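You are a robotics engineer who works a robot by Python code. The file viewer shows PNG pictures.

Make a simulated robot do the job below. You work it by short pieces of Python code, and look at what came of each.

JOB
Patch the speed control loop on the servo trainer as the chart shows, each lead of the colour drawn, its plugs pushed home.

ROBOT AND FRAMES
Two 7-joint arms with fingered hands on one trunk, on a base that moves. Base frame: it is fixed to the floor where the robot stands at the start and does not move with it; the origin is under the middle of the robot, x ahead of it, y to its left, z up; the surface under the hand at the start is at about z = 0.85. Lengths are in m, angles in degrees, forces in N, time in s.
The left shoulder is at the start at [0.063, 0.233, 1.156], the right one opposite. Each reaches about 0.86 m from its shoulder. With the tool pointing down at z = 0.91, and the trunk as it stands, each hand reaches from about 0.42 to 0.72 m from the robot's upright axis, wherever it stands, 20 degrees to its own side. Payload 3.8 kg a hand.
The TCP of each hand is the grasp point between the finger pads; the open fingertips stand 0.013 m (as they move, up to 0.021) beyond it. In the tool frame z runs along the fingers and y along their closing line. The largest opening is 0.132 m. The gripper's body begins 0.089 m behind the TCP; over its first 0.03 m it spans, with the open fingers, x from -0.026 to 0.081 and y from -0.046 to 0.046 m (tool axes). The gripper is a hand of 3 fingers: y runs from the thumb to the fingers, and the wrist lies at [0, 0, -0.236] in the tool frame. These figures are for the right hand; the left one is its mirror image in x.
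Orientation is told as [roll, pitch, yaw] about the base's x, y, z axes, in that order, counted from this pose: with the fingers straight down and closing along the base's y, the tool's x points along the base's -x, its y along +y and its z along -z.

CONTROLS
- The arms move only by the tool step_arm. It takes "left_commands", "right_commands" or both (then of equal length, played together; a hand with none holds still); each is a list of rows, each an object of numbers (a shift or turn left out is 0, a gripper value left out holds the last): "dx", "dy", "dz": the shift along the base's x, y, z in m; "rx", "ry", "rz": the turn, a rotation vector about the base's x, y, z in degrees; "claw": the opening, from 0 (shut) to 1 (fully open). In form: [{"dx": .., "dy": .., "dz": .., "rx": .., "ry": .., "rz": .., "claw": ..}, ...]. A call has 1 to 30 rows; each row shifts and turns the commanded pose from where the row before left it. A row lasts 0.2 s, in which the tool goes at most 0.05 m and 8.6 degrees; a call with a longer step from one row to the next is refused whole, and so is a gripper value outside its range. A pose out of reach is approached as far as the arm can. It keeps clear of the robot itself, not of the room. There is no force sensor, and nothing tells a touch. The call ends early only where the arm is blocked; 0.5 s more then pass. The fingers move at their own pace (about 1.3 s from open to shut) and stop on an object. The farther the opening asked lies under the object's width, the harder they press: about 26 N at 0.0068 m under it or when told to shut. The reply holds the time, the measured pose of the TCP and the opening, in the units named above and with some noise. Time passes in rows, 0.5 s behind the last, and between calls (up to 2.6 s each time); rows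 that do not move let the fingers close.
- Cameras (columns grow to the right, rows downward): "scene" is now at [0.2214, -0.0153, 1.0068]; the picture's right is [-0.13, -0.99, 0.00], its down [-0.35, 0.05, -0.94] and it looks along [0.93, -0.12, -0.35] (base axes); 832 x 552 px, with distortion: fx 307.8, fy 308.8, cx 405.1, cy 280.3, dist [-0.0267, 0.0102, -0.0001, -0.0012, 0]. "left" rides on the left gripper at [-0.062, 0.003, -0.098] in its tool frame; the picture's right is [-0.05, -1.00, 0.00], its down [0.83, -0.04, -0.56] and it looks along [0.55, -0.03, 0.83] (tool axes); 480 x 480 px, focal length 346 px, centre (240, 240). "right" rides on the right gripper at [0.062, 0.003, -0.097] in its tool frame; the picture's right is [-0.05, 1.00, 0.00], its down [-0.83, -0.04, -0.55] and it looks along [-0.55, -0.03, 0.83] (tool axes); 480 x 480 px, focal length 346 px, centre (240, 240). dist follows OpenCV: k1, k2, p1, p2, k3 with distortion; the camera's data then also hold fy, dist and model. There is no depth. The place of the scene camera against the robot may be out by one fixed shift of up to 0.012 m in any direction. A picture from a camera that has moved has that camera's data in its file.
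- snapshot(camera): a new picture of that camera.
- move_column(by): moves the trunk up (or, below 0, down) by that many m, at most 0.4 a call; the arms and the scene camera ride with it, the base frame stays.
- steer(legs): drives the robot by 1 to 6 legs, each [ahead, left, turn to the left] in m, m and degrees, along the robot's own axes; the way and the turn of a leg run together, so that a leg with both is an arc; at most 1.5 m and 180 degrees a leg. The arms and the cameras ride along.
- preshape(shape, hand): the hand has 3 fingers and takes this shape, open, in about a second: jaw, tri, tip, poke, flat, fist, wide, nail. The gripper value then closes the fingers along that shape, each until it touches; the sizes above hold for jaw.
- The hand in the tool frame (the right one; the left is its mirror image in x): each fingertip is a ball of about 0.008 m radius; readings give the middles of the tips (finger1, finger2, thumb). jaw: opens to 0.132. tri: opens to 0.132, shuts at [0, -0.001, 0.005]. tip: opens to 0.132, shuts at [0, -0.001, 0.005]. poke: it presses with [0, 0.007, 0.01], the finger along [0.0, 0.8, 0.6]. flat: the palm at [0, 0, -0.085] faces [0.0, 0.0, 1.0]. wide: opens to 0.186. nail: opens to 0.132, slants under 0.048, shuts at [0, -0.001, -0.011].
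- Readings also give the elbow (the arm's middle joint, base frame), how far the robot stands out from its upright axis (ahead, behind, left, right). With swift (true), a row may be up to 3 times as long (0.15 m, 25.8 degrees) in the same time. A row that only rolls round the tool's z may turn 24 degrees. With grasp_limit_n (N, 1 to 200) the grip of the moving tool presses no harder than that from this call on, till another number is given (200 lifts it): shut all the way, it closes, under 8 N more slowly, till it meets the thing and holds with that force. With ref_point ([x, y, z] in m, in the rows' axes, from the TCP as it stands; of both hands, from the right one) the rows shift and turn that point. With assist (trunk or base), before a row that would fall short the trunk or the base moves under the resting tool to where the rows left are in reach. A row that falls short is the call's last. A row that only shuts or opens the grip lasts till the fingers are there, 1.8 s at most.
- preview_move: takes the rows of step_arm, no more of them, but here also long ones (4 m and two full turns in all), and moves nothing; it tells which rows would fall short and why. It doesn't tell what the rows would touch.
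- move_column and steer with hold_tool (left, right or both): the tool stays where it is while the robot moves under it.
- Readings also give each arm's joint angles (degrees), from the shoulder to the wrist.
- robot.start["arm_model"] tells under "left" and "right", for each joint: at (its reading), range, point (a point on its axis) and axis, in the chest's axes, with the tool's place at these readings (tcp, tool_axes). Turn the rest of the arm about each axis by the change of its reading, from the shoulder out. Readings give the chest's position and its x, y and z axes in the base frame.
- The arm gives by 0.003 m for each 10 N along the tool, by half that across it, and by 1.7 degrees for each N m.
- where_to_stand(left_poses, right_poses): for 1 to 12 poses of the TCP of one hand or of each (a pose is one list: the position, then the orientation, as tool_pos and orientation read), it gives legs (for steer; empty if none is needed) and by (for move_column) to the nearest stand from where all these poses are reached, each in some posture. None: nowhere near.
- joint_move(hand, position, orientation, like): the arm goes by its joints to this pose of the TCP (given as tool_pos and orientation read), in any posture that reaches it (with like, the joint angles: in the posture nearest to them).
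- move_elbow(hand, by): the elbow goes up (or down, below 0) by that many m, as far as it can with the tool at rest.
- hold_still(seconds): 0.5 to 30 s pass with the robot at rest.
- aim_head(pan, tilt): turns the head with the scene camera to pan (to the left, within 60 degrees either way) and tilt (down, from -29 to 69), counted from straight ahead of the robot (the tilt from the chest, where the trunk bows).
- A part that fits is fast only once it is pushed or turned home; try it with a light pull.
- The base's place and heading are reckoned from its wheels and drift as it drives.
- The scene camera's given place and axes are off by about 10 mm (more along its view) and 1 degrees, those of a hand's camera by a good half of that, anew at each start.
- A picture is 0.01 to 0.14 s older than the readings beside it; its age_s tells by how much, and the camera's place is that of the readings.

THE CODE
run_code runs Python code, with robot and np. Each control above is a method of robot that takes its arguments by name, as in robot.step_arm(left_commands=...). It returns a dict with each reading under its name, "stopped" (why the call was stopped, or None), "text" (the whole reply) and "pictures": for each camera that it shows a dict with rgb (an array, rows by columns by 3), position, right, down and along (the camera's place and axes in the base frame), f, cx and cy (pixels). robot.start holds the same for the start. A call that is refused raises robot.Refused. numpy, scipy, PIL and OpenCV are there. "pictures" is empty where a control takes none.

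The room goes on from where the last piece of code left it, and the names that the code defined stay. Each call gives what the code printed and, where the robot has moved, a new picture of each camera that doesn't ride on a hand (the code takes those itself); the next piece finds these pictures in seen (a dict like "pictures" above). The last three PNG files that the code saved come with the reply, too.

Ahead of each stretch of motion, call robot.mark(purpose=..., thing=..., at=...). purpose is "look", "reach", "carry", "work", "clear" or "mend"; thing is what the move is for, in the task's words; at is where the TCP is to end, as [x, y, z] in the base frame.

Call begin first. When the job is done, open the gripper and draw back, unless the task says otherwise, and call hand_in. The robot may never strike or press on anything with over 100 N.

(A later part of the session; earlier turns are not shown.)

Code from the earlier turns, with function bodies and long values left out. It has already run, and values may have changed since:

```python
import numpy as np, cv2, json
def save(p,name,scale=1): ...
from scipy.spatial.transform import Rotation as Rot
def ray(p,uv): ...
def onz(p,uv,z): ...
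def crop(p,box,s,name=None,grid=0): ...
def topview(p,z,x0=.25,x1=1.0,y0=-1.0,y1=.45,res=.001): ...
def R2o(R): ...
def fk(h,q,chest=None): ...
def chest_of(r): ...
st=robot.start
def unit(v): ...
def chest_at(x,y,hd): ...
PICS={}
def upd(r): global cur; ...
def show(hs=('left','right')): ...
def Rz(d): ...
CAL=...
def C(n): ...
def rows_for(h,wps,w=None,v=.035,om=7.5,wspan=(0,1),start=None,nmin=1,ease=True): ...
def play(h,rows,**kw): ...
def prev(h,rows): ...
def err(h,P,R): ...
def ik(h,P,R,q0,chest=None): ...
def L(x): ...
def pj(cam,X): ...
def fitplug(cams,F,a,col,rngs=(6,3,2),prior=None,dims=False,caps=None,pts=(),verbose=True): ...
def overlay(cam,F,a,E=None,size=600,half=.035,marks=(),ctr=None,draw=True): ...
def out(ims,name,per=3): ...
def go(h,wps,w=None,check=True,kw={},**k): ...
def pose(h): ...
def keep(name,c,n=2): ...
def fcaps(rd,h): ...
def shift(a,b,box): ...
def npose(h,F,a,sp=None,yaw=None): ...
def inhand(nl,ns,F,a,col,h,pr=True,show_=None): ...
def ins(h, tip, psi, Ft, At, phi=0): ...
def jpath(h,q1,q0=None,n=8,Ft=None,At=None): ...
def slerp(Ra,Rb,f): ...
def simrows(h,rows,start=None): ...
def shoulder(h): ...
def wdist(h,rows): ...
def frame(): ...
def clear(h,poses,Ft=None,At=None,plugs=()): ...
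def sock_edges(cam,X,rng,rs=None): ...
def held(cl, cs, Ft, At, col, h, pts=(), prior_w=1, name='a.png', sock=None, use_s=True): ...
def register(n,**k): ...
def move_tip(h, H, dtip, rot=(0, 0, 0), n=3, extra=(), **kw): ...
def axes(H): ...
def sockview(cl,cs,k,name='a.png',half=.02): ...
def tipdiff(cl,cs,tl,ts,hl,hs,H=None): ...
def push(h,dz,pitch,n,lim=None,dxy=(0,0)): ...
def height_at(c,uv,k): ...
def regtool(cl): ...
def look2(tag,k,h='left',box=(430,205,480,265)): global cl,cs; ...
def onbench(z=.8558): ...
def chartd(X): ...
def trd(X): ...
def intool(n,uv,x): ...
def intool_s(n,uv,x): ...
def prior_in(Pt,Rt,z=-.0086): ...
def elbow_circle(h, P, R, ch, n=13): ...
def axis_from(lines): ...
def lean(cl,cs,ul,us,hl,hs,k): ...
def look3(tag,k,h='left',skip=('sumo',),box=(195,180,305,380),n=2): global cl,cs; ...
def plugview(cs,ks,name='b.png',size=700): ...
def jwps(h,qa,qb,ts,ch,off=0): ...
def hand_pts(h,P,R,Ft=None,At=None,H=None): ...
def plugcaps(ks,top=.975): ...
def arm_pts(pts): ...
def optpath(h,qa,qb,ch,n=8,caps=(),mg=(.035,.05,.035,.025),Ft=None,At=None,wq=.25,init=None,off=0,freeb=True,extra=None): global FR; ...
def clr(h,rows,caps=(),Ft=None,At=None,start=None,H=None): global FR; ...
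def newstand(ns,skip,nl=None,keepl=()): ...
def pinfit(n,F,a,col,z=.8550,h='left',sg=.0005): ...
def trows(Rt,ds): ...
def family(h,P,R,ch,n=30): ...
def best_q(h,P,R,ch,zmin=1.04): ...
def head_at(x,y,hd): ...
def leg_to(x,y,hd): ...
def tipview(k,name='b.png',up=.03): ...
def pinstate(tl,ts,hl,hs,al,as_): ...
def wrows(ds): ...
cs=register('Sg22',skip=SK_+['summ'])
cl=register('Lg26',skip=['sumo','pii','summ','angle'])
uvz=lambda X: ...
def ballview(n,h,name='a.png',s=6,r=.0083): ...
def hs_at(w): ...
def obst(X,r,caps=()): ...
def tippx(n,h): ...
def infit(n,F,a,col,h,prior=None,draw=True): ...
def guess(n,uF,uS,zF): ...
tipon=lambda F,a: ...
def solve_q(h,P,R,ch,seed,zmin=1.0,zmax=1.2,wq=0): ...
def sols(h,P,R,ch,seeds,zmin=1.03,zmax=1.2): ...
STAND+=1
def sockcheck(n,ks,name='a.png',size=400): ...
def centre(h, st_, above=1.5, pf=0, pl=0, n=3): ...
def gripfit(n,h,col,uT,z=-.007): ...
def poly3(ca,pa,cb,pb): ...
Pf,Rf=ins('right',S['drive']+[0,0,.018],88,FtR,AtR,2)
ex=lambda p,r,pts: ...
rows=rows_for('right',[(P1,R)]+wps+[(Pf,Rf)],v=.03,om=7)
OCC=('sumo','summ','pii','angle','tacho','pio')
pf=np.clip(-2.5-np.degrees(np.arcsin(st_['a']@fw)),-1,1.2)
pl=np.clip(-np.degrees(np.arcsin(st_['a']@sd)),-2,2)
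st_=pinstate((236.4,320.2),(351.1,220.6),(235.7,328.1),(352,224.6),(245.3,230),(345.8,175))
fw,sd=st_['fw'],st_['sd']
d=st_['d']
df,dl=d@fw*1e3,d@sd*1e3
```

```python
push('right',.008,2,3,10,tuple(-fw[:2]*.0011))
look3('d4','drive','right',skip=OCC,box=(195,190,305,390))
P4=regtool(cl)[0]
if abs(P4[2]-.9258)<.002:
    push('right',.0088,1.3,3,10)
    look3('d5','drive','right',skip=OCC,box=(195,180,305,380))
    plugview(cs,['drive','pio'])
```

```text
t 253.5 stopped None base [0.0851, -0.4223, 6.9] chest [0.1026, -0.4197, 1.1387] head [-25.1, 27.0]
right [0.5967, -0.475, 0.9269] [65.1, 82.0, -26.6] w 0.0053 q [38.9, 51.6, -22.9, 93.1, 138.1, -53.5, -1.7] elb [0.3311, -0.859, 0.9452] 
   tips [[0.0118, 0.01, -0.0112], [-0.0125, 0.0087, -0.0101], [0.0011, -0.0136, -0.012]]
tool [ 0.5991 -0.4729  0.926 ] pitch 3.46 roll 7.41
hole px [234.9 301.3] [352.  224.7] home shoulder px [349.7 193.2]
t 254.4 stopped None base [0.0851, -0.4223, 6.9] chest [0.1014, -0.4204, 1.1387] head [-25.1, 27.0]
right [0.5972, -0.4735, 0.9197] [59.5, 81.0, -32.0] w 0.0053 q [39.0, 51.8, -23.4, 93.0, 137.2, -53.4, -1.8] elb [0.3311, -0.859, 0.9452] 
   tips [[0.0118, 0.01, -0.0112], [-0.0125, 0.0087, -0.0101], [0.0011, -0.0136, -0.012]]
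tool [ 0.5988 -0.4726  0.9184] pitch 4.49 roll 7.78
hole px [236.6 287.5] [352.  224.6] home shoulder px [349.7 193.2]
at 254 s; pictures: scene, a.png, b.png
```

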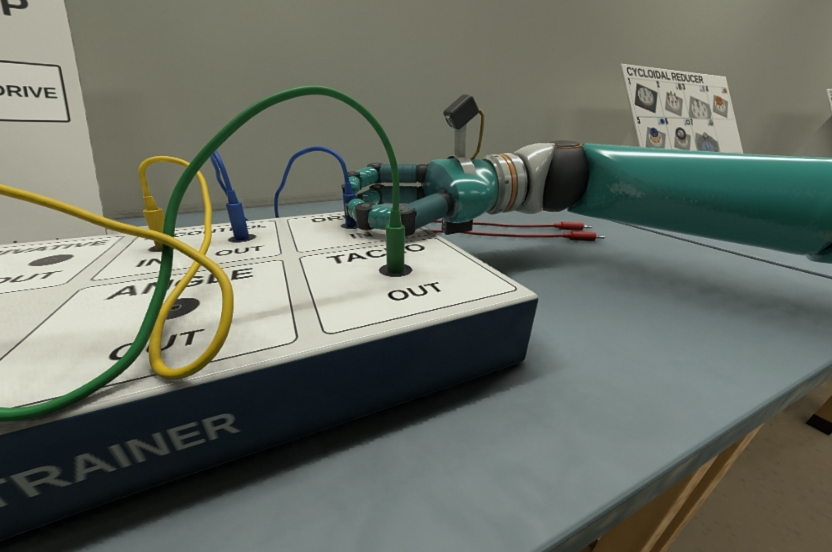

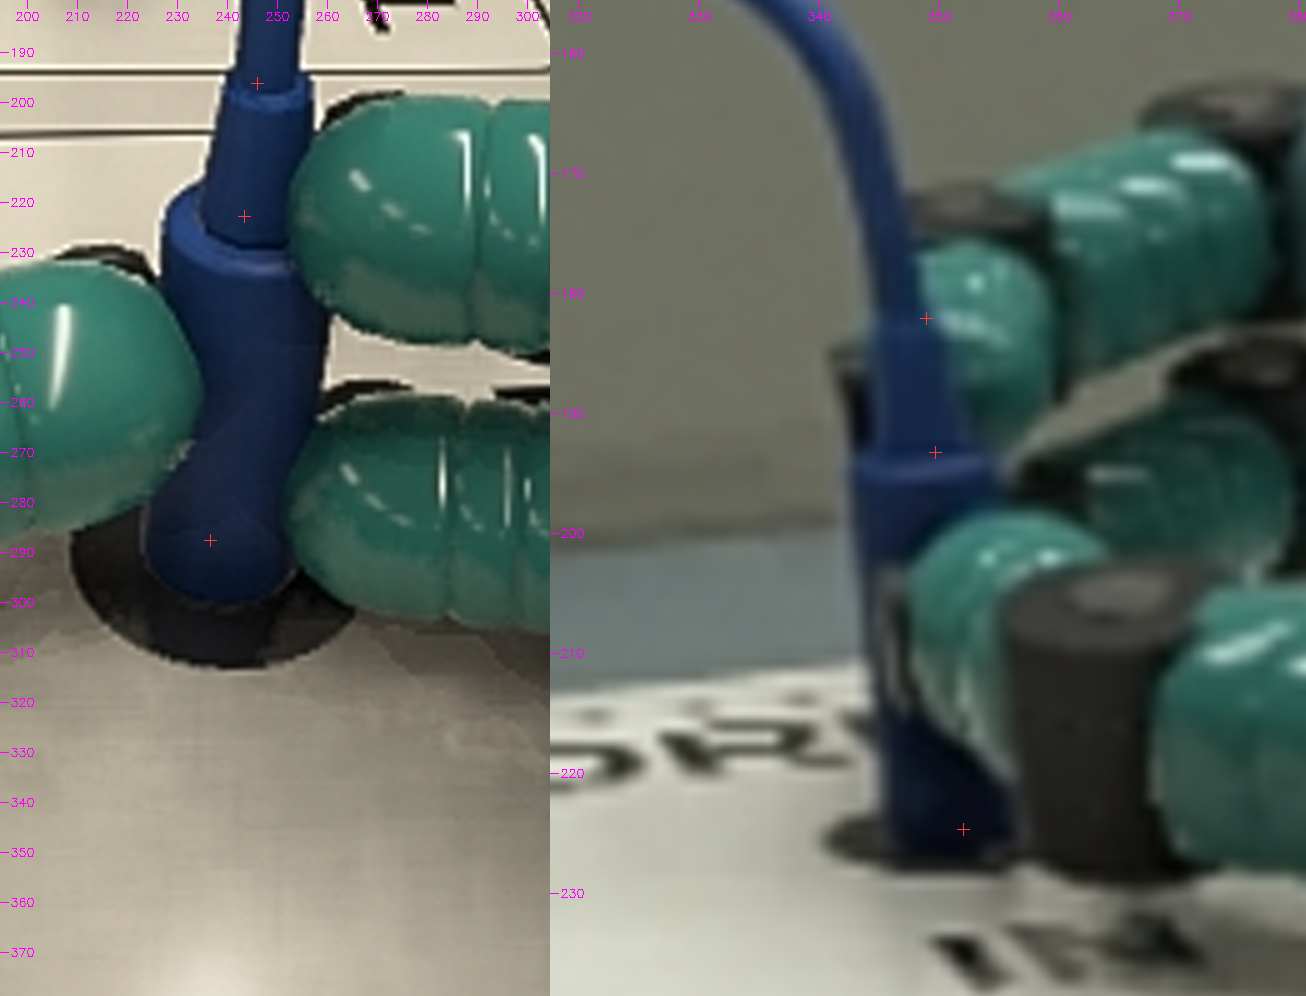

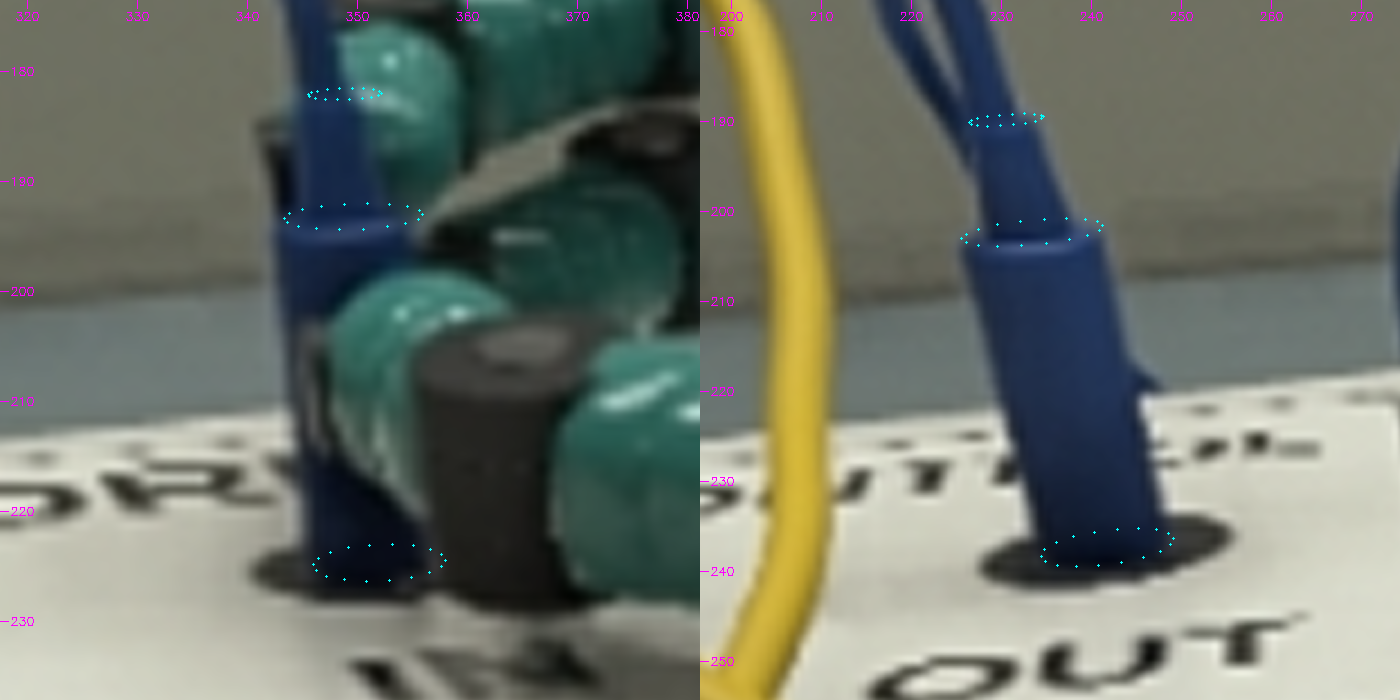

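```python
robot.mark(purpose='work',thing="light pull on the blue plug in DRIVE IN",at=[.599,-.473,.920])
push('right',-.0054,0,2,10)
look3('d6','drive','right',skip=OCC,box=(195,180,305,380))
print({k:v for k,v in cur.items() if 'stands' in k or 'out' in k})
print([(k,PICS[k]['cam'],PICS[k]['stand']) for k in PICS if PICS[k]['stand']<=1][:60])
Fr=np.array([.599,-.803,.8556]); ar=unit([-.42,-.907,0]); Pp,Rp=npose('left',Fr,ar,.022); print(Pp,R2o(Rp))
for b in[(.10,-.50,-30),(.10,-.55,-25),(.10,-.60,-20),(.10,-.60,-10),(.10,-.66,0),(.10,-.55,-35)]:
    print(b,sols('left',Pp-[0,0,.012],Rp,chest_at(*b),[[90,50,-70,70,-90,85,25]],zmin=1.12,zmax=1.25))
```

```text
t 255.2 stopped None base [0.0851, -0.4223, 6.9] chest [0.1019, -0.4203, 1.1385] head [-25.1, 27.0]
right [0.5969, -0.4726, 0.9199] [57.7, 81.0, -34.0] w 0.0053 q [39.0, 52.0, -23.4, 93.4, 137.0, -53.3, -1.3] elb [0.3323, -0.8586, 0.9452] 
   tips [[0.0118, 0.01, -0.0112], [-0.0125, 0.0087, -0.0101], [0.0011, -0.0136, -0.012]]
tool [ 0.5989 -0.4717  0.9193] pitch 4.83 roll 7.59
hole px [236.5 290.8] [352.1 224.3] home shoulder px [349.8 192.8]
{"right joints allow a turn about the tool's z of": [190.0, -180.0], 'stands out': [0.56, 0.28, 0.609, 0.545]}
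[('S0', 'scene', 0), ('S1', 'scene', 0), ('R0', 'right', 0), ('L0', 'left', 0), ('S2', 'scene', 1), ('R1', 'right', 1), ('L1', 'left', 1), ('L2', 'left', 1), ('S3', 'scene', 1), ('S4', 'scene', 1), ('L3', 'left', 1), ('L4', 'left', 1), ('S5', 'scene', 1), ('L5', 'left', 1), ('S6', 'scene', 1), ('L6', 'left', 1), ('S7', 'scene', 1), ('L7', 'left', 1), ('S8', 'scene', 1), ('L8', 'left', 1), ('S9', 'scene', 1), ('L9', 'left', 1), ('S10', 'scene', 1), ('L10', 'left', 1), ('S11', 'scene', 1), ('L11', 'left', 1), ('S12', 'scene', 1), ('L12', 'left', 1), ('S13', 'scene', 1), ('L13', 'left', 1), ('S14', 'scene', 1), ('L14', 'left', 1), ('S15', 'scene', 1), ('L15', 'left', 1), ('S16', 'scene', 1), ('L16', 'left', 1), ('S17', 'scene', 1), ('L17', 'left', 1), ('S18', 'scene', 1), ('L19', 'left', 1), ('S19', 'scene', 1), ('L20', 'left', 1), ('S20', 'scene', 1), ('L21', 'left', 1), ('S21', 'scene', 1), ('L22', 'left', 1), ('S22', 'scene', 1), ('L23', 'left', 1), ('S23', 'scene', 1), ('Ly2', 'left', 1), ('Sy2', 'scene', 1), ('Ly3', 'left', 1), ('Sy3', 'scene', 1), ('Ly4', 'left', 1), ('Sy4', 'scene', 1), ('Ly5', 'left', 1), ('Ly6', 'left', 1), ('Ly7', 'left', 1), ('Ly8', 'left', 1), ('Ly9', 'left', 1)]
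[ 0.6078 -0.7828  0.8603] [ 0.      0.     59.1528]
(0.1, -0.5, -30)  39 [110  25 -93  58 -77  75  53] [ 0.55 -0.5   1.15]
(0.1, -0.55, -25)  39 [109  28 -92  66 -80  75  53] [ 0.55 -0.5   1.16]
(0.1, -0.6, -20)  39 [109  30 -91  72 -82  75  53] [ 0.55 -0.5   1.16]
(0.1, -0.6, -10)  36 [113  13 -93  55 -76  75  42] [ 0.5  -0.51  1.15]
(0.1, -0.66, 0)  32 [114  10 -93  55 -77  75  36] [ 0.47 -0.53  1.15]
(0.1, -0.55, -35)  39 [105  44 -89  81 -84  75  62] [ 0.59 -0.49  1.16]
at 255 s; pictures: scene, a.png
```

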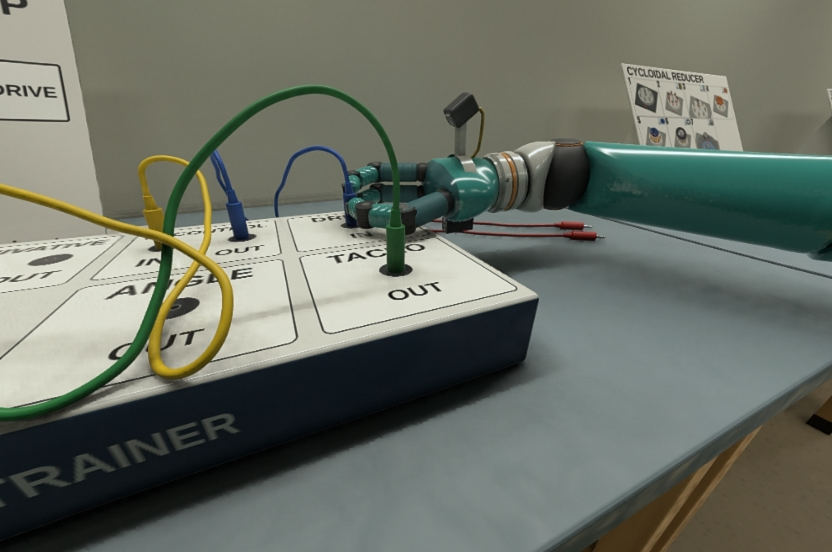

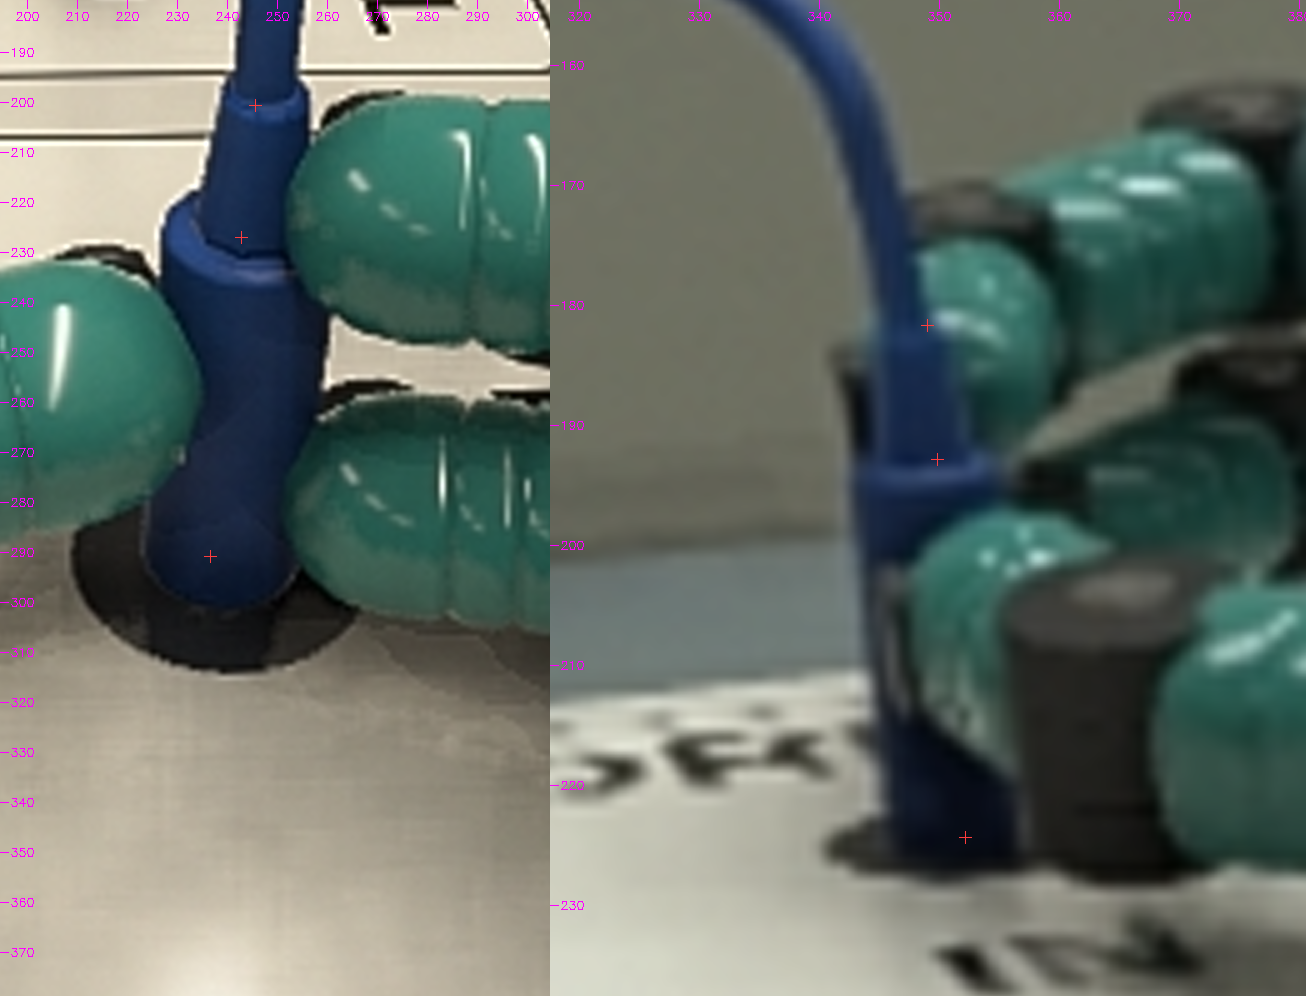

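```python
out([cv2.resize(PICS['L0']['rgb'],(552,552)),PICS['S0']['rgb']],'a.png')
out([topview(C(n),.85,.25,.95,-.25,.65,.0015) for n in('L0','S0')],'b.png')
out([cv2.resize(PICS['L1']['rgb'],(552,552)),PICS['S2']['rgb']],'c.png')
```

```text
at 255 s; pictures: a.png, b.png, c.png
```

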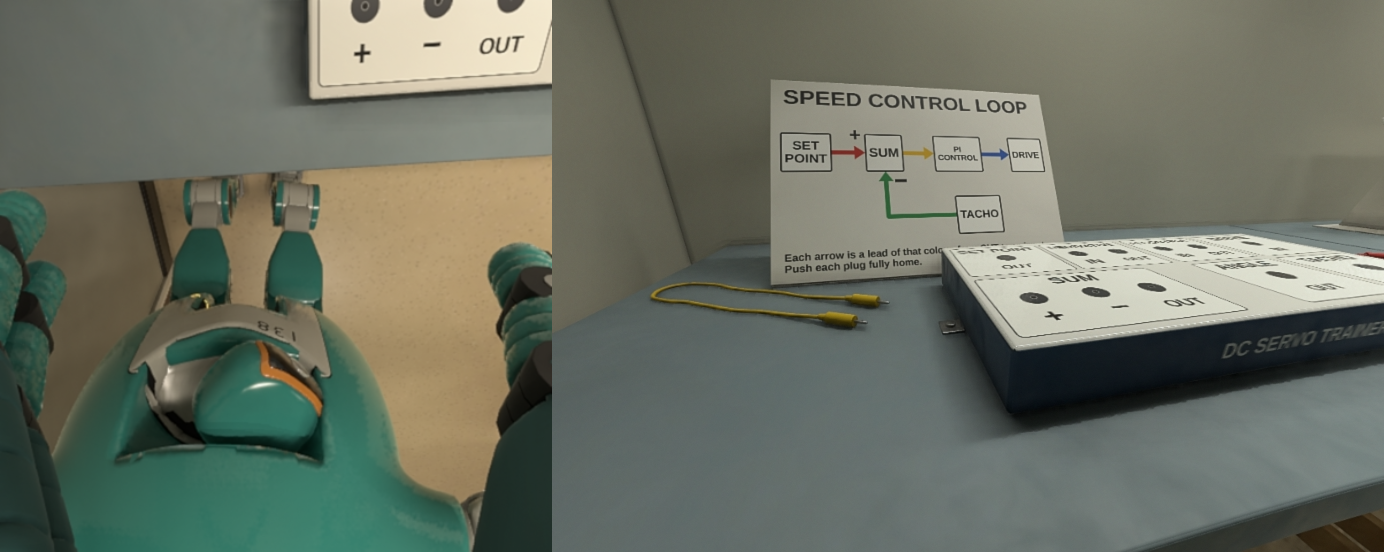

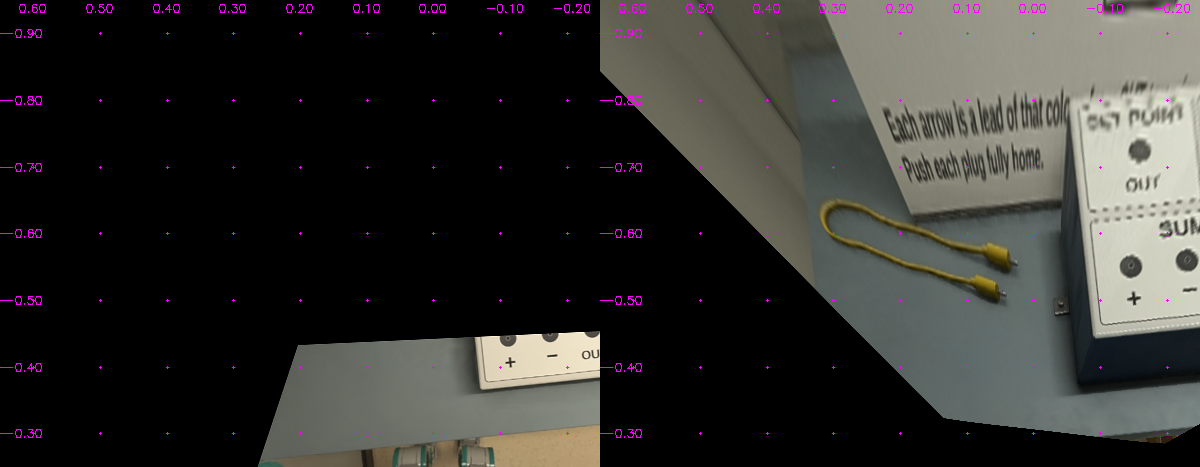

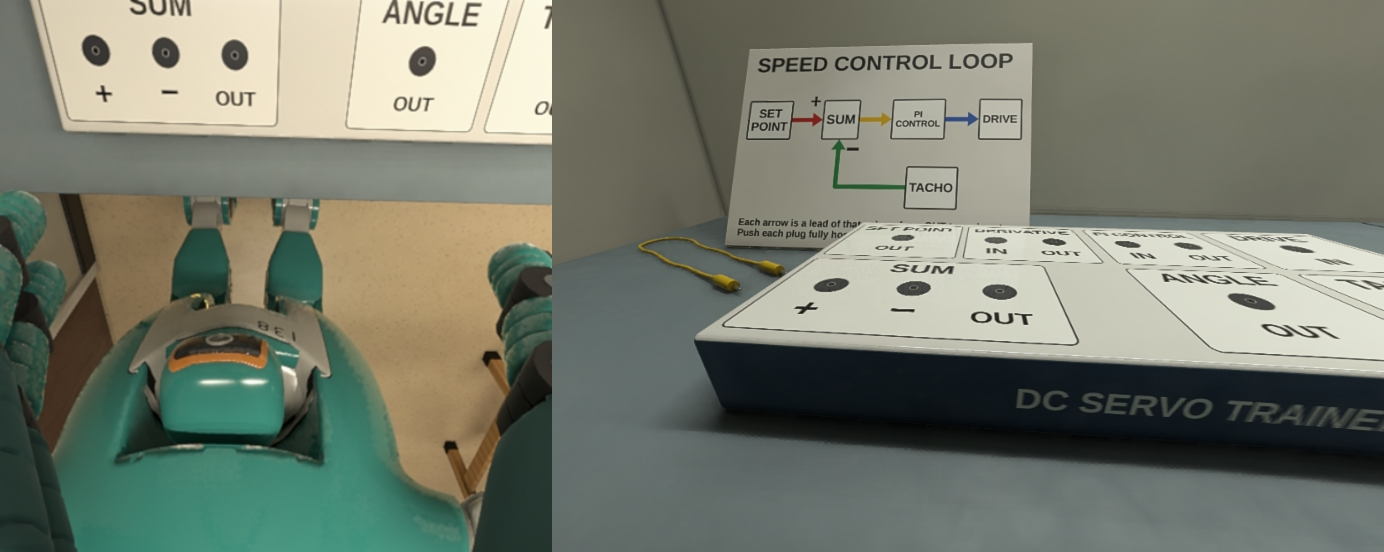

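```python
c0,c2=C('S0'),C('S2'); print(c0['position'],c2['position'])
out([crop(c0,(0,0,260,340),3,None,20),crop(c2,(0,0,260,340),3,None,20)],'a.png')
def plane(c,u,v): n=np.cross(ray(c,u),ray(c,v)); return n/np.linalg.norm(n)
for z in(1.0,):
    n0=plane(c0,(75,60),(135,245)); n2=plane(c2,(122,65),(168,198))
    A=np.array([n0,n2,[0,0,1]]); b=np.array([n0@c0['position'],n2@c2['position'],z]); print(np.linalg.solve(A,b),n0,n2)
print(st['left_elbow'],st['stands out'],st['left_tool_pos'])
```

```text
[ 0.227  -0.0154  0.9947] [ 0.2744 -0.2198  0.9863]
[0.8615 0.439  1.    ] [-0.5822  0.813  -0.0119] [-0.7458  0.6653 -0.033 ]
[0.3602, 0.2442, 1.2889] [0.458, 0.28, 0.313, 0.603] [0.3699, -0.0323, 1.172]
at 255 s; pictures: a.png
```

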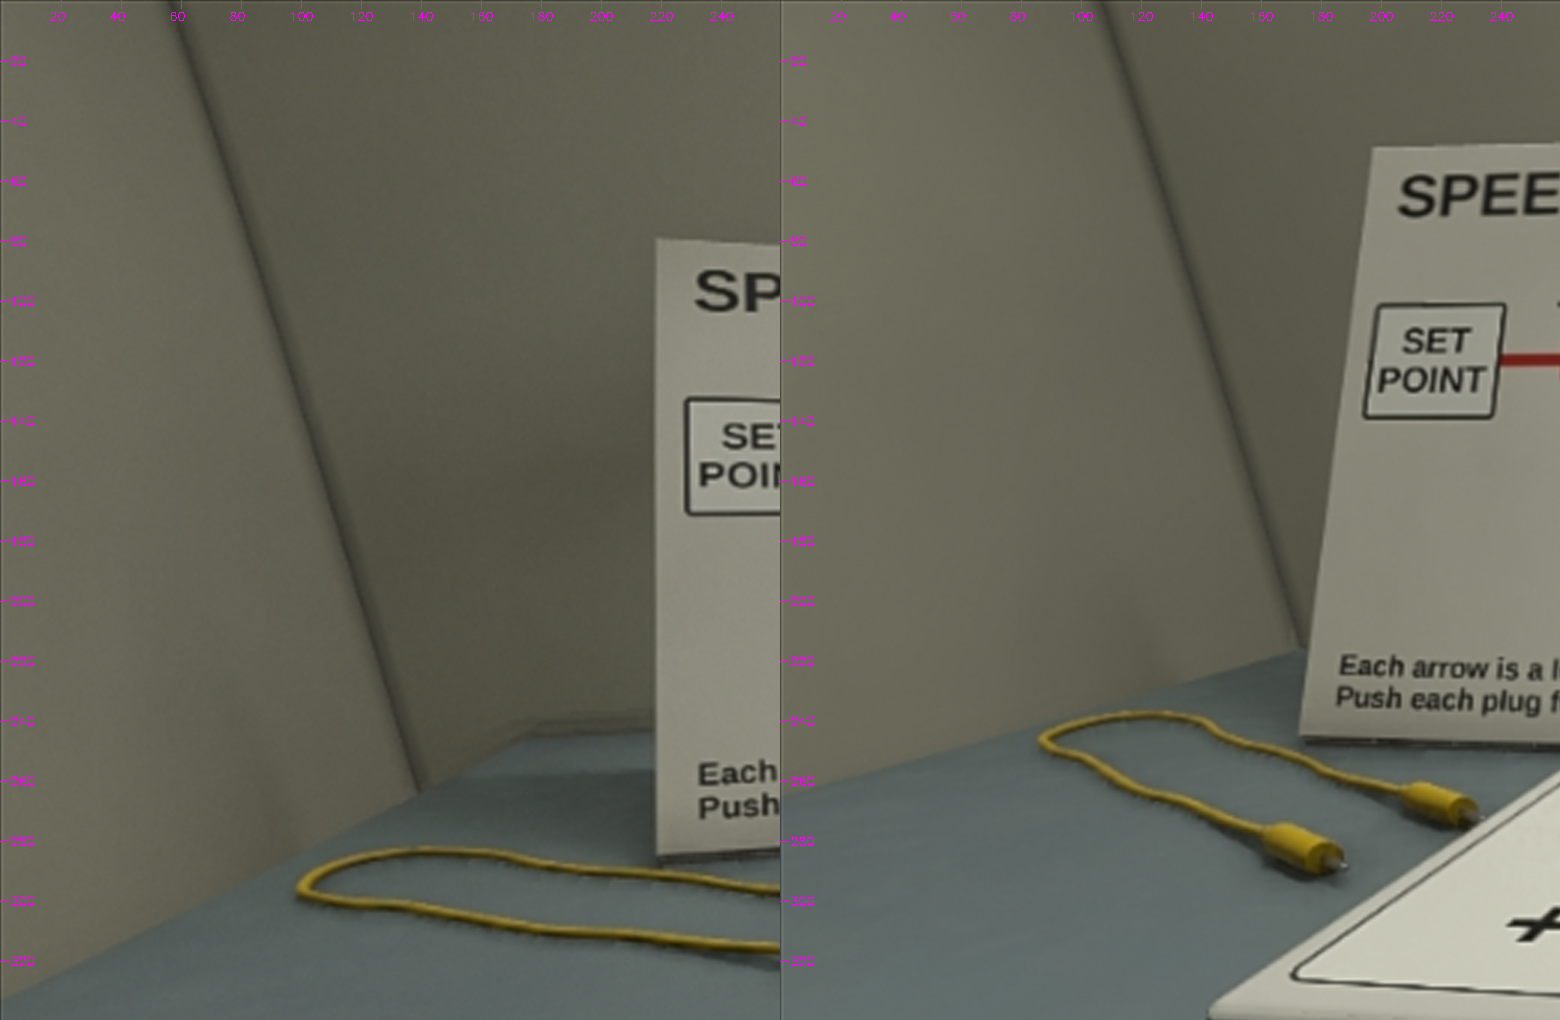

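```python
print('bench back-left',onz(c0,(175,246),.85),'left edge',onz(c0,(100,284),.85),onz(c0,(2,332),.85))
cr=C('R5a'); print('back edge',onz(cr,(100,425),.85),onz(cr,(380,441),.85))
n0=plane(c0,(58,0),(140,263)); n2=plane(c2,(107,0),(174,215)); print(n0,n2)
A=np.array([n0,n2,[0,0,1]]); print(np.linalg.solve(A,np.array([n0@c0['position'],n2@c2['position'],1.])))
for x in(.88,.92,.96,1.0): print(x,(n0@c0['position']-n0[0]*x-n0[2])/n0[1],(n2@c2['position']-n2[0]*x-n2[2])/n2[1])
c4=C('Sg20'); out([crop(c4,(100,0,300,260),3,None,20)[:780],crop(cr,(80,380,400,480),2,None,20).repeat(1,0)[:, :600].tolist() and np.pad(crop(cr,(80,380,400,480),2,None,20),((0,580),(0,0),(0,0)))],'a.png')
```

```text
bench back-left [0.86   0.3639 0.85  ] left edge [0.6472 0.3412 0.85  ] [0.5194 0.3284 0.85  ]
back edge [ 0.9862 -0.582   0.85  ] [ 0.9628 -0.3024  0.85  ]
[-0.5809  0.814   0.0014] [-0.7424  0.6699 -0.0027]
[0.8778 0.449  1.    ]
0.88 0.45058366424295987 0.45145870209248523
0.92 0.47913033243406816 0.49579045546917416
0.96 0.5076770006251765 0.540122208845863
1.0 0.5362236688162848 0.584453962222552
at 255 s; pictures: a.png
```

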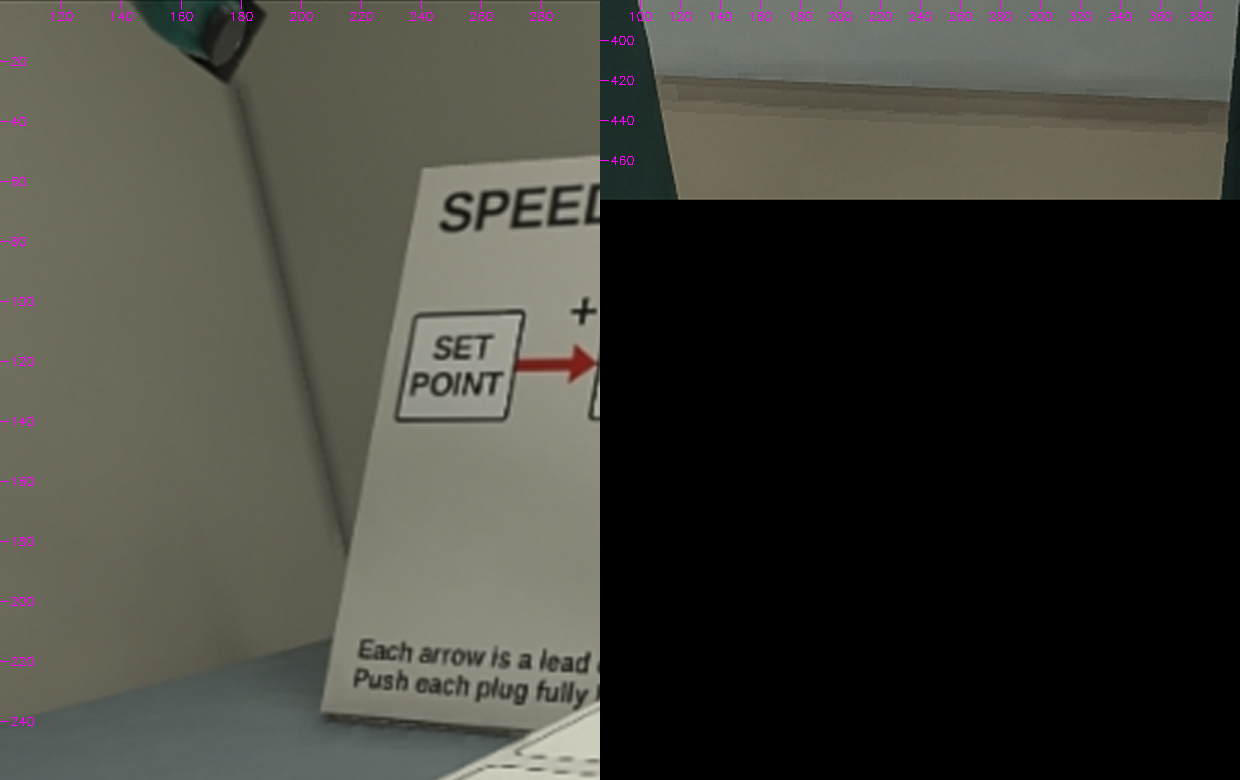

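```python
B2=(.10,-.50,-30); bx,by,bh=cur['robot x, y, heading']; Z=Rz(bh-B2[2])
ch=chest_of(cur)
# left: the pose that the base's turn will bring over the red plug
Pl=Z@(np.r_[Pp[:2],1.06]-[B2[0],B2[1],0])+[bx,by,0]; Rl=Z@Rp; print(Pl,R2o(Rl))
ql0=np.array(cur['left_joint angles']); PL,RL=pose('left'); offl=PL-fk('left',ql0,ch)[0]
m,ql,e=solve_q('left',Pl-offl,Rl,ch,[110,25,-93,58,-77,90,53],1.15,1.3,wq=.002); print(m,ql.round(),e)
ARCH=[(np.array([.483,-.49,.99]),np.array([.45,-.40,1.0]),.015),(np.array([.448,-.16,.98]),np.array([.45,-.25,.985]),.015),(np.array([.59,-.33,.96]),np.array([.61,-.47,.975]),.02)]
wl,Q=optpath('left',ql0,ql,ch,caps=ARCH,mg=(.1,.1,.06,.04),off=offl,wq=.3)
rowsL=rows_for('left',wl,v=.04,om=8.2); prev('left',rowsL)
P,R=pose('right'); P[2]=.9205
Pr0=P-R[:,2]*.028+[0,0,.003]; Pr=P-R[:,2]*.06+[0,0,.02]; Pk=np.array([.52,-.67,1.12]); Rk=Rz(-33)@R
Rk=Rot.from_rotvec(np.cross([0,0,1],unit(Rk[:,2]*[1,1,0]))*np.radians(15)).as_matrix()@Rk
rowsR=rows_for('right',[(Pr0,R),(Pr,R),(Pk,Rk)],v=.03,start=(P,R)); prev('right',rowsR)
print(ik('right',Pk,Rk,cur['right_joint angles']).round(), fk('right',ik('right',Pk,Rk,cur['right_joint angles']),ch)[2][3])
clr('right',rowsR,plugcaps(['tacho','drive'],1.0),H=hs_at(.022))
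```

```text
[ 0.661  -0.3435  1.06  ] [ 0.      0.     96.0528]
28.901130090116894 [ 135.   28. -108.   52.  -49.   86.   43.] [ 0.409  -0.1826  1.298 ]
[ 70.  82. -29. 126. -75.  61. -81.] [ 0.507 -0.241  1.063] elb [0.24 0.12 1.15]
[ 83.  78. -40. 125. -84.  65. -53.] [ 0.532 -0.254  1.064] elb [0.28 0.1  1.16]
[ 95.  72. -51. 121. -89.  71. -28.] [ 0.556 -0.267  1.065] elb [0.31 0.07 1.19]
[107.  65. -62. 113. -89.  76.  -6.] [ 0.58  -0.282  1.065] elb [0.35 0.04 1.22]
[116.  58. -72. 103. -86.  80.  12.] [ 0.602 -0.297  1.064] elb [ 0.37 -0.01  1.25]
[124.  49. -82.  89. -79.  82.  26.] [ 0.623 -0.313  1.063] elb [ 0.39 -0.06  1.27]
[129.  40. -91.  72. -69.  85.  37.] [ 0.643 -0.328  1.062] elb [ 0.41 -0.11  1.29]
[ 132.   29. -100.   52.  -57.   89.   46.] [ 0.661 -0.344  1.06 ] elb [ 0.41 -0.17  1.28]
22 rows: every row is in reach
left fingertips at the last pose, as now bent (base frame): [[0.641, -0.335, 1.072], [0.643, -0.358, 1.072], [0.682, -0.342, 1.073]]
12 rows: every row is in reach
right fingertips at the last pose, as now bent (base frame): [[0.523, -0.682, 1.136], [0.52, -0.69, 1.113], [0.502, -0.675, 1.122]]
[  5.  65.  47. 130. 111. -63.  64.] [ 0.1865 -0.9572  1.0109]
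clear trainer/bench/chart/plugs
 [[  6  17  36  60  85 110 135 160 184 208 227 235]
 [ 53  63  81 102 122 142 163 185 207 230 249 257]
 [265 292 317 344 370 395 420 442 464 485 501 508]
 [  9  31  53  74  94 107 120 135 152 169 184 190]]
at 255 s; pictures: scene
```

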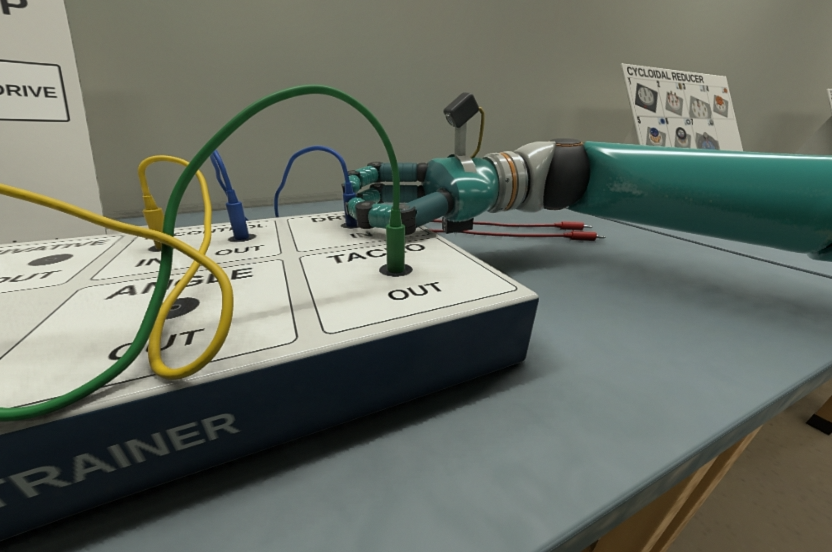

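```python
robot.mark(purpose='clear',thing="blue plug in DRIVE IN",at=L(Pk))
r=play('right',[dict(claw=.022/.132)],grasp_limit_n=200)
P,R=pose('right'); print(P,cur['right_width'])
rowsR=rows_for('right',[(Pr0,R),(Pr,R),(Pk,Rk)],v=.022,start=(P,R)); n=max(len(rowsR),len(rowsL)); print(len(rowsR),n)
pad=lambda rs:rs+[dict(dx=0.)]*(n-len(rs))
r=upd(robot.step_arm(left_commands=pad(rowsL),right_commands=pad(rowsR))); show()
keep('S5d','scene',2); keep('L5d','left',1); save(PICS['L5d'],'a.png',2)
c=register('S5d',skip=OCC+('drive',),verbose=False); plugview(c,['tacho','pio','drive'],size=500)
```

```text
[ 0.5972 -0.472   0.92  ] 0.0207
16 22
t 261.9 stopped None base [0.0851, -0.4223, 6.9] chest [0.102, -0.4208, 1.1419] head [-25.1, 27.0]
left [0.6623, -0.3439, 1.0596] [0.0, 0.0, 95.7] w 0.021 q [116.7, 26.7, -64.3, 51.8, -88.2, 104.7, 50.1] elb [0.4358, -0.1607, 1.2198] 
   tips [[-0.0127, 0.0195, -0.0113], [0.0119, 0.0195, -0.0109], [-0.0004, -0.0206, -0.0121]]
right [0.5183, -0.6707, 1.1208] [19.6, 68.8, -104.1] w 0.0217 q [-24.6, 79.0, 56.7, 128.8, 129.2, -41.3, 48.4] elb [0.1324, -0.9845, 1.1219] 
   tips [[0.0118, 0.0192, -0.0106], [-0.0126, 0.0188, -0.0104], [-0.0003, -0.02, -0.0117]]
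at 262 s; pictures: scene, a.png, b.png
```

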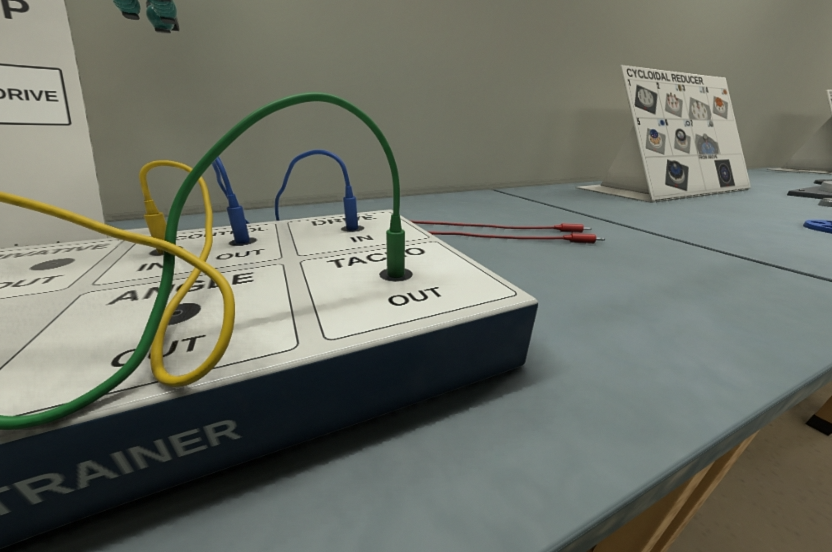

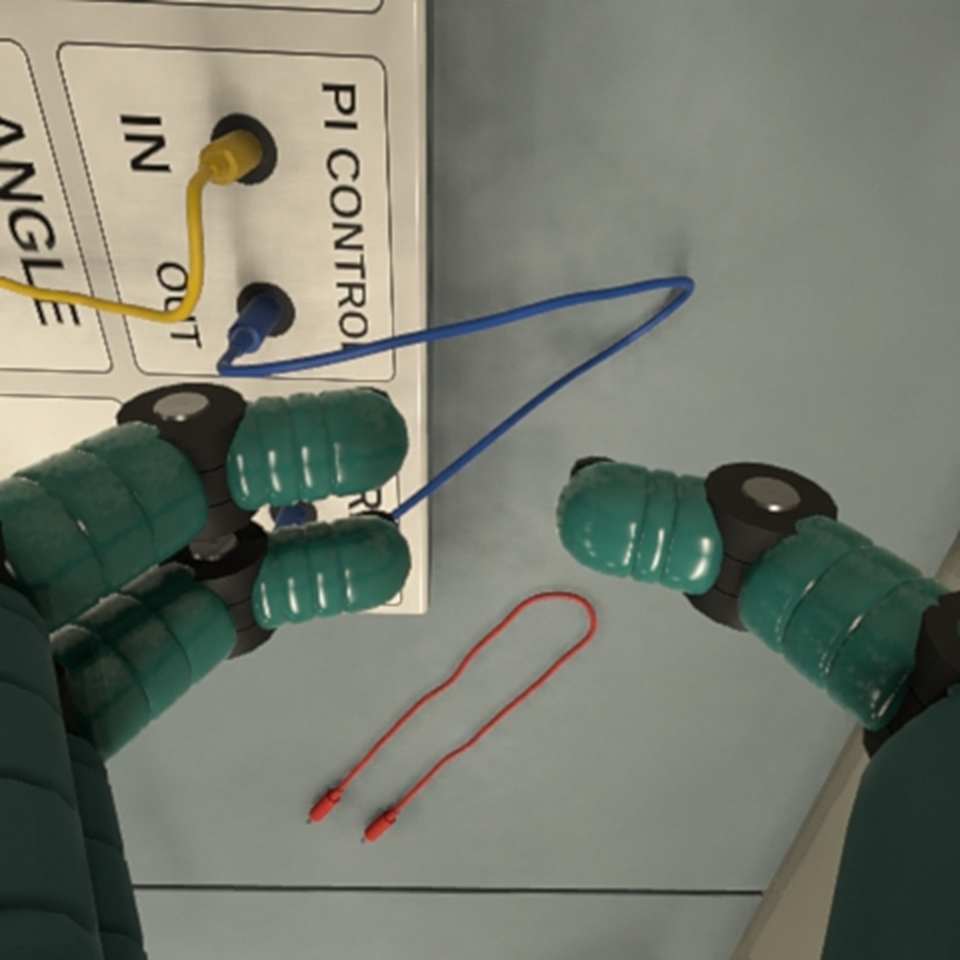

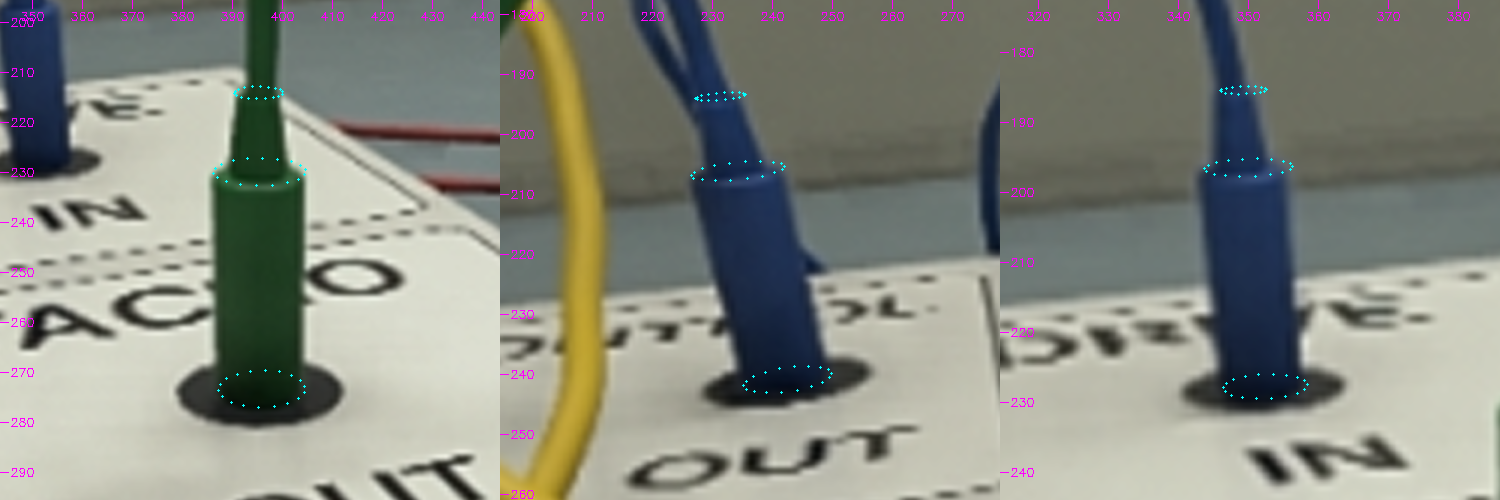

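```python
robot.mark(purpose='reach',thing="red lead's first plug",at=[.608,-.783,1.06])
r=upd(robot.steer(legs=[leg_to(*B2)])); show()
STAND+=1; CAL['stand'][STAND]=CAL['stand'][STAND-1].copy()
keep('S6a','scene',2); keep('Lr1','left',1); save(PICS['Lr1'],'a.png',2)
c=C('Lr1'); print(pj(c,np.array([Fr,Fr-ar*.03])), pj(C('S6a'),np.array([Fr,Fr-ar*.03])))
```

```text
t 264.2 stopped None base [0.0975, -0.4956, -30.0] chest [0.1141, -0.5062, 1.1419] head [-25.1, 27.0]
left [0.6063, -0.782, 1.0588] [0.0, 0.0, 58.8] w 0.021 q [116.8, 26.7, -64.4, 51.6, -88.2, 104.7, 50.1] elb [0.5349, -0.5011, 1.2204] 
   tips [[-0.0127, 0.0195, -0.0113], [0.0119, 0.0195, -0.0109], [-0.0004, -0.0206, -0.0121]]
right [0.2971, -0.958, 1.121] [19.7, 68.8, -141.0] w 0.0217 q [-24.6, 79.0, 56.7, 128.9, 129.2, -41.3, 48.4] elb [-0.199, -0.9744, 1.1203] 
   tips [[0.0118, 0.0192, -0.0106], [-0.0126, 0.0188, -0.0104], [-0.0003, -0.02, -0.0117]]
[[241.0924 131.9041]
 [238.7112  95.2232]] [[245.2592 255.8192]
 [215.4701 260.8256]]
at 264 s; pictures: scene, a.png
```

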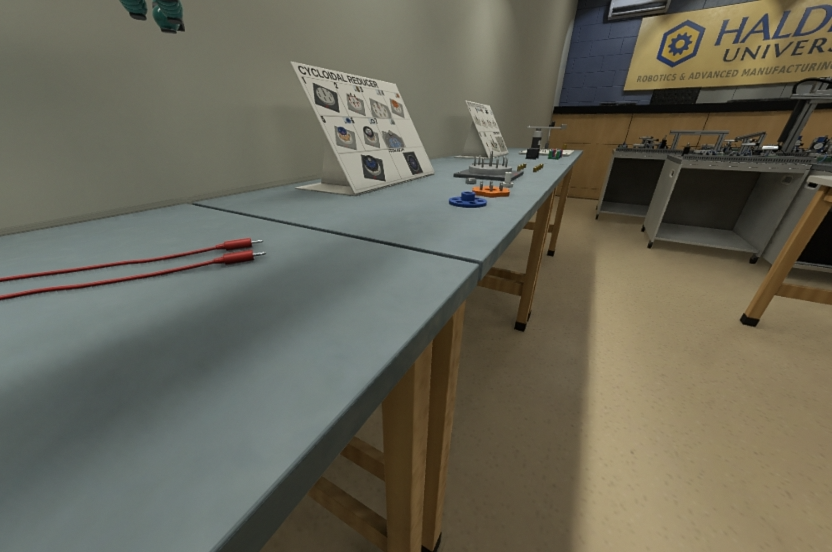

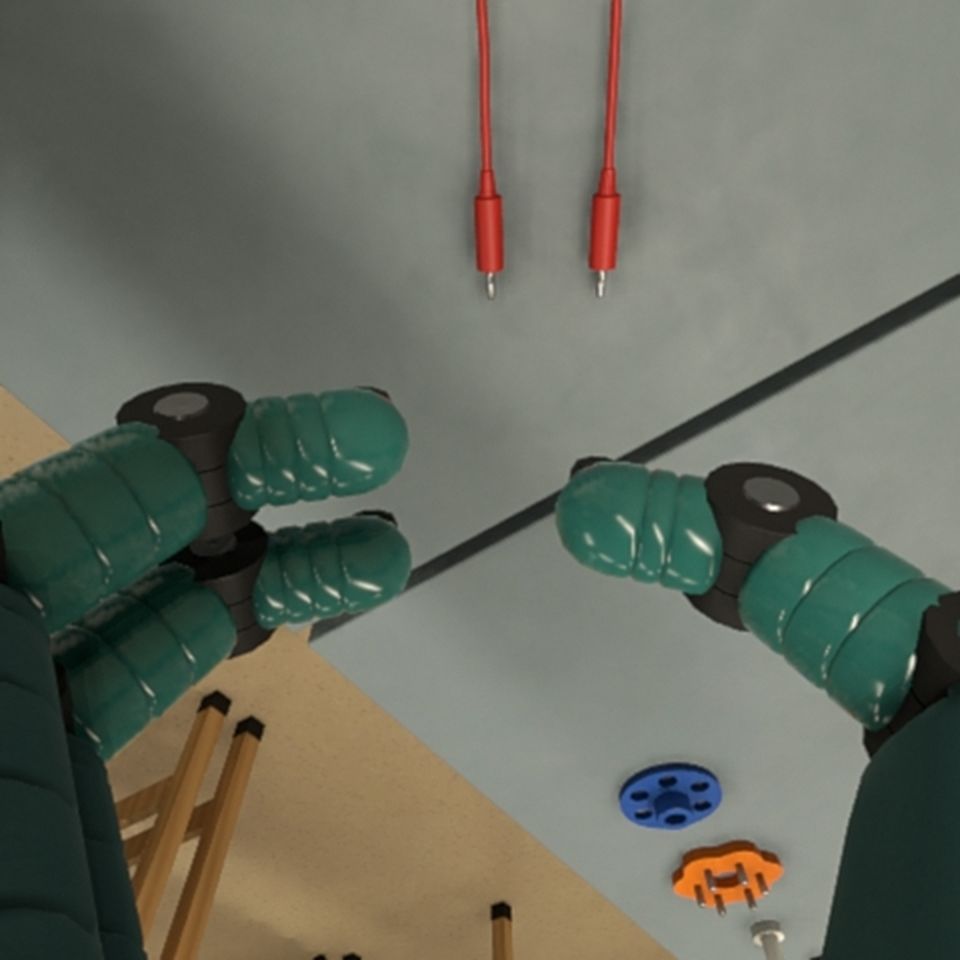

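```python
F0=onz(c,(245,132),.8556); S0_=onz(c,(244,99),.8556)
Fr,ar,E=fitplug([c],F0,unit(F0-S0_),'red',prior=onbench(.8556),rngs=(3,2))
F0=onz(c,(301,131),.8556); S0_=onz(c,(303,98),.8556)
Fr2,ar2,E=fitplug([c],F0,unit(F0-S0_),'red',prior=onbench(.8556),rngs=(3,2))
Pp,Rp=npose('left',Fr,ar,.0218); print(Pp,R2o(Rp),'neighbour',(Rp.T@(Fr2-ar2*.02-Pp)*1e3).round(1)); Ph=Pp.copy(); Ph[2]=.877
robot.mark(purpose='reach',thing="red lead's first plug",at=L(Ph))
r=go('left',[(Ph,Rp)],v=.04)
keep('Lr2','left',1); save(PICS['Lr2'],'a.png',2)
Fr,ar,E,Pt,Rt=pinfit('Lr2',Fr,ar,'red',.8552,'left'); out([overlay(C('Lr2'),Fr,ar,size=600,half=.035)],'b.png')
```

```text
F [ 0.6009 -0.8062  0.8553] a [-0.4403 -0.8978  0.0012] dims [0.03   0.0058] n [38] rms 0.25 sd mm [0.2  0.27 0.6 ] deg [0.6 1.1]
F [ 0.6439 -0.829   0.8552] a [-0.4536 -0.8912  0.0025] dims [0.03   0.0058] n [38] rms 0.28 sd mm [0.2  0.32 0.66] deg [0.7 1.1]
[ 0.61   -0.7864  0.86  ] [ 0.      0.     57.8747] neighbour [ -1.8 -49.5   4.8]
t 265.7 stopped None base [0.0975, -0.4958, -30.0] chest [0.1139, -0.5066, 1.1419] head [-25.1, 27.0]
left [0.61, -0.7897, 0.8772] [0.0, -0.1, 57.8] w 0.021 q [101.3, 23.5, -70.7, 55.7, -95.4, 89.0, 50.8] elb [0.5453, -0.4982, 1.1235] 
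   tips [[-0.0127, 0.0195, -0.0113], [0.0119, 0.0195, -0.0109], [-0.0004, -0.0206, -0.0121]]
err mm [-1.8 -0.2 -1. ] deg [ 0.13  0.13 -0.03]
F [ 0.5991 -0.8071  0.8532] a [-0.4428 -0.8966 -0.0029] dims [0.03   0.0058] n [38] rms 0.36 sd mm [0.19 0.32 0.56] deg [0.3 0.4]
plug in tool [22.2 -3.3 22.8] [ 0.995 -0.102  0.002] tool [ 0.6082 -0.7866  0.876 ]
at 266 s; pictures: scene, a.png, b.png
```

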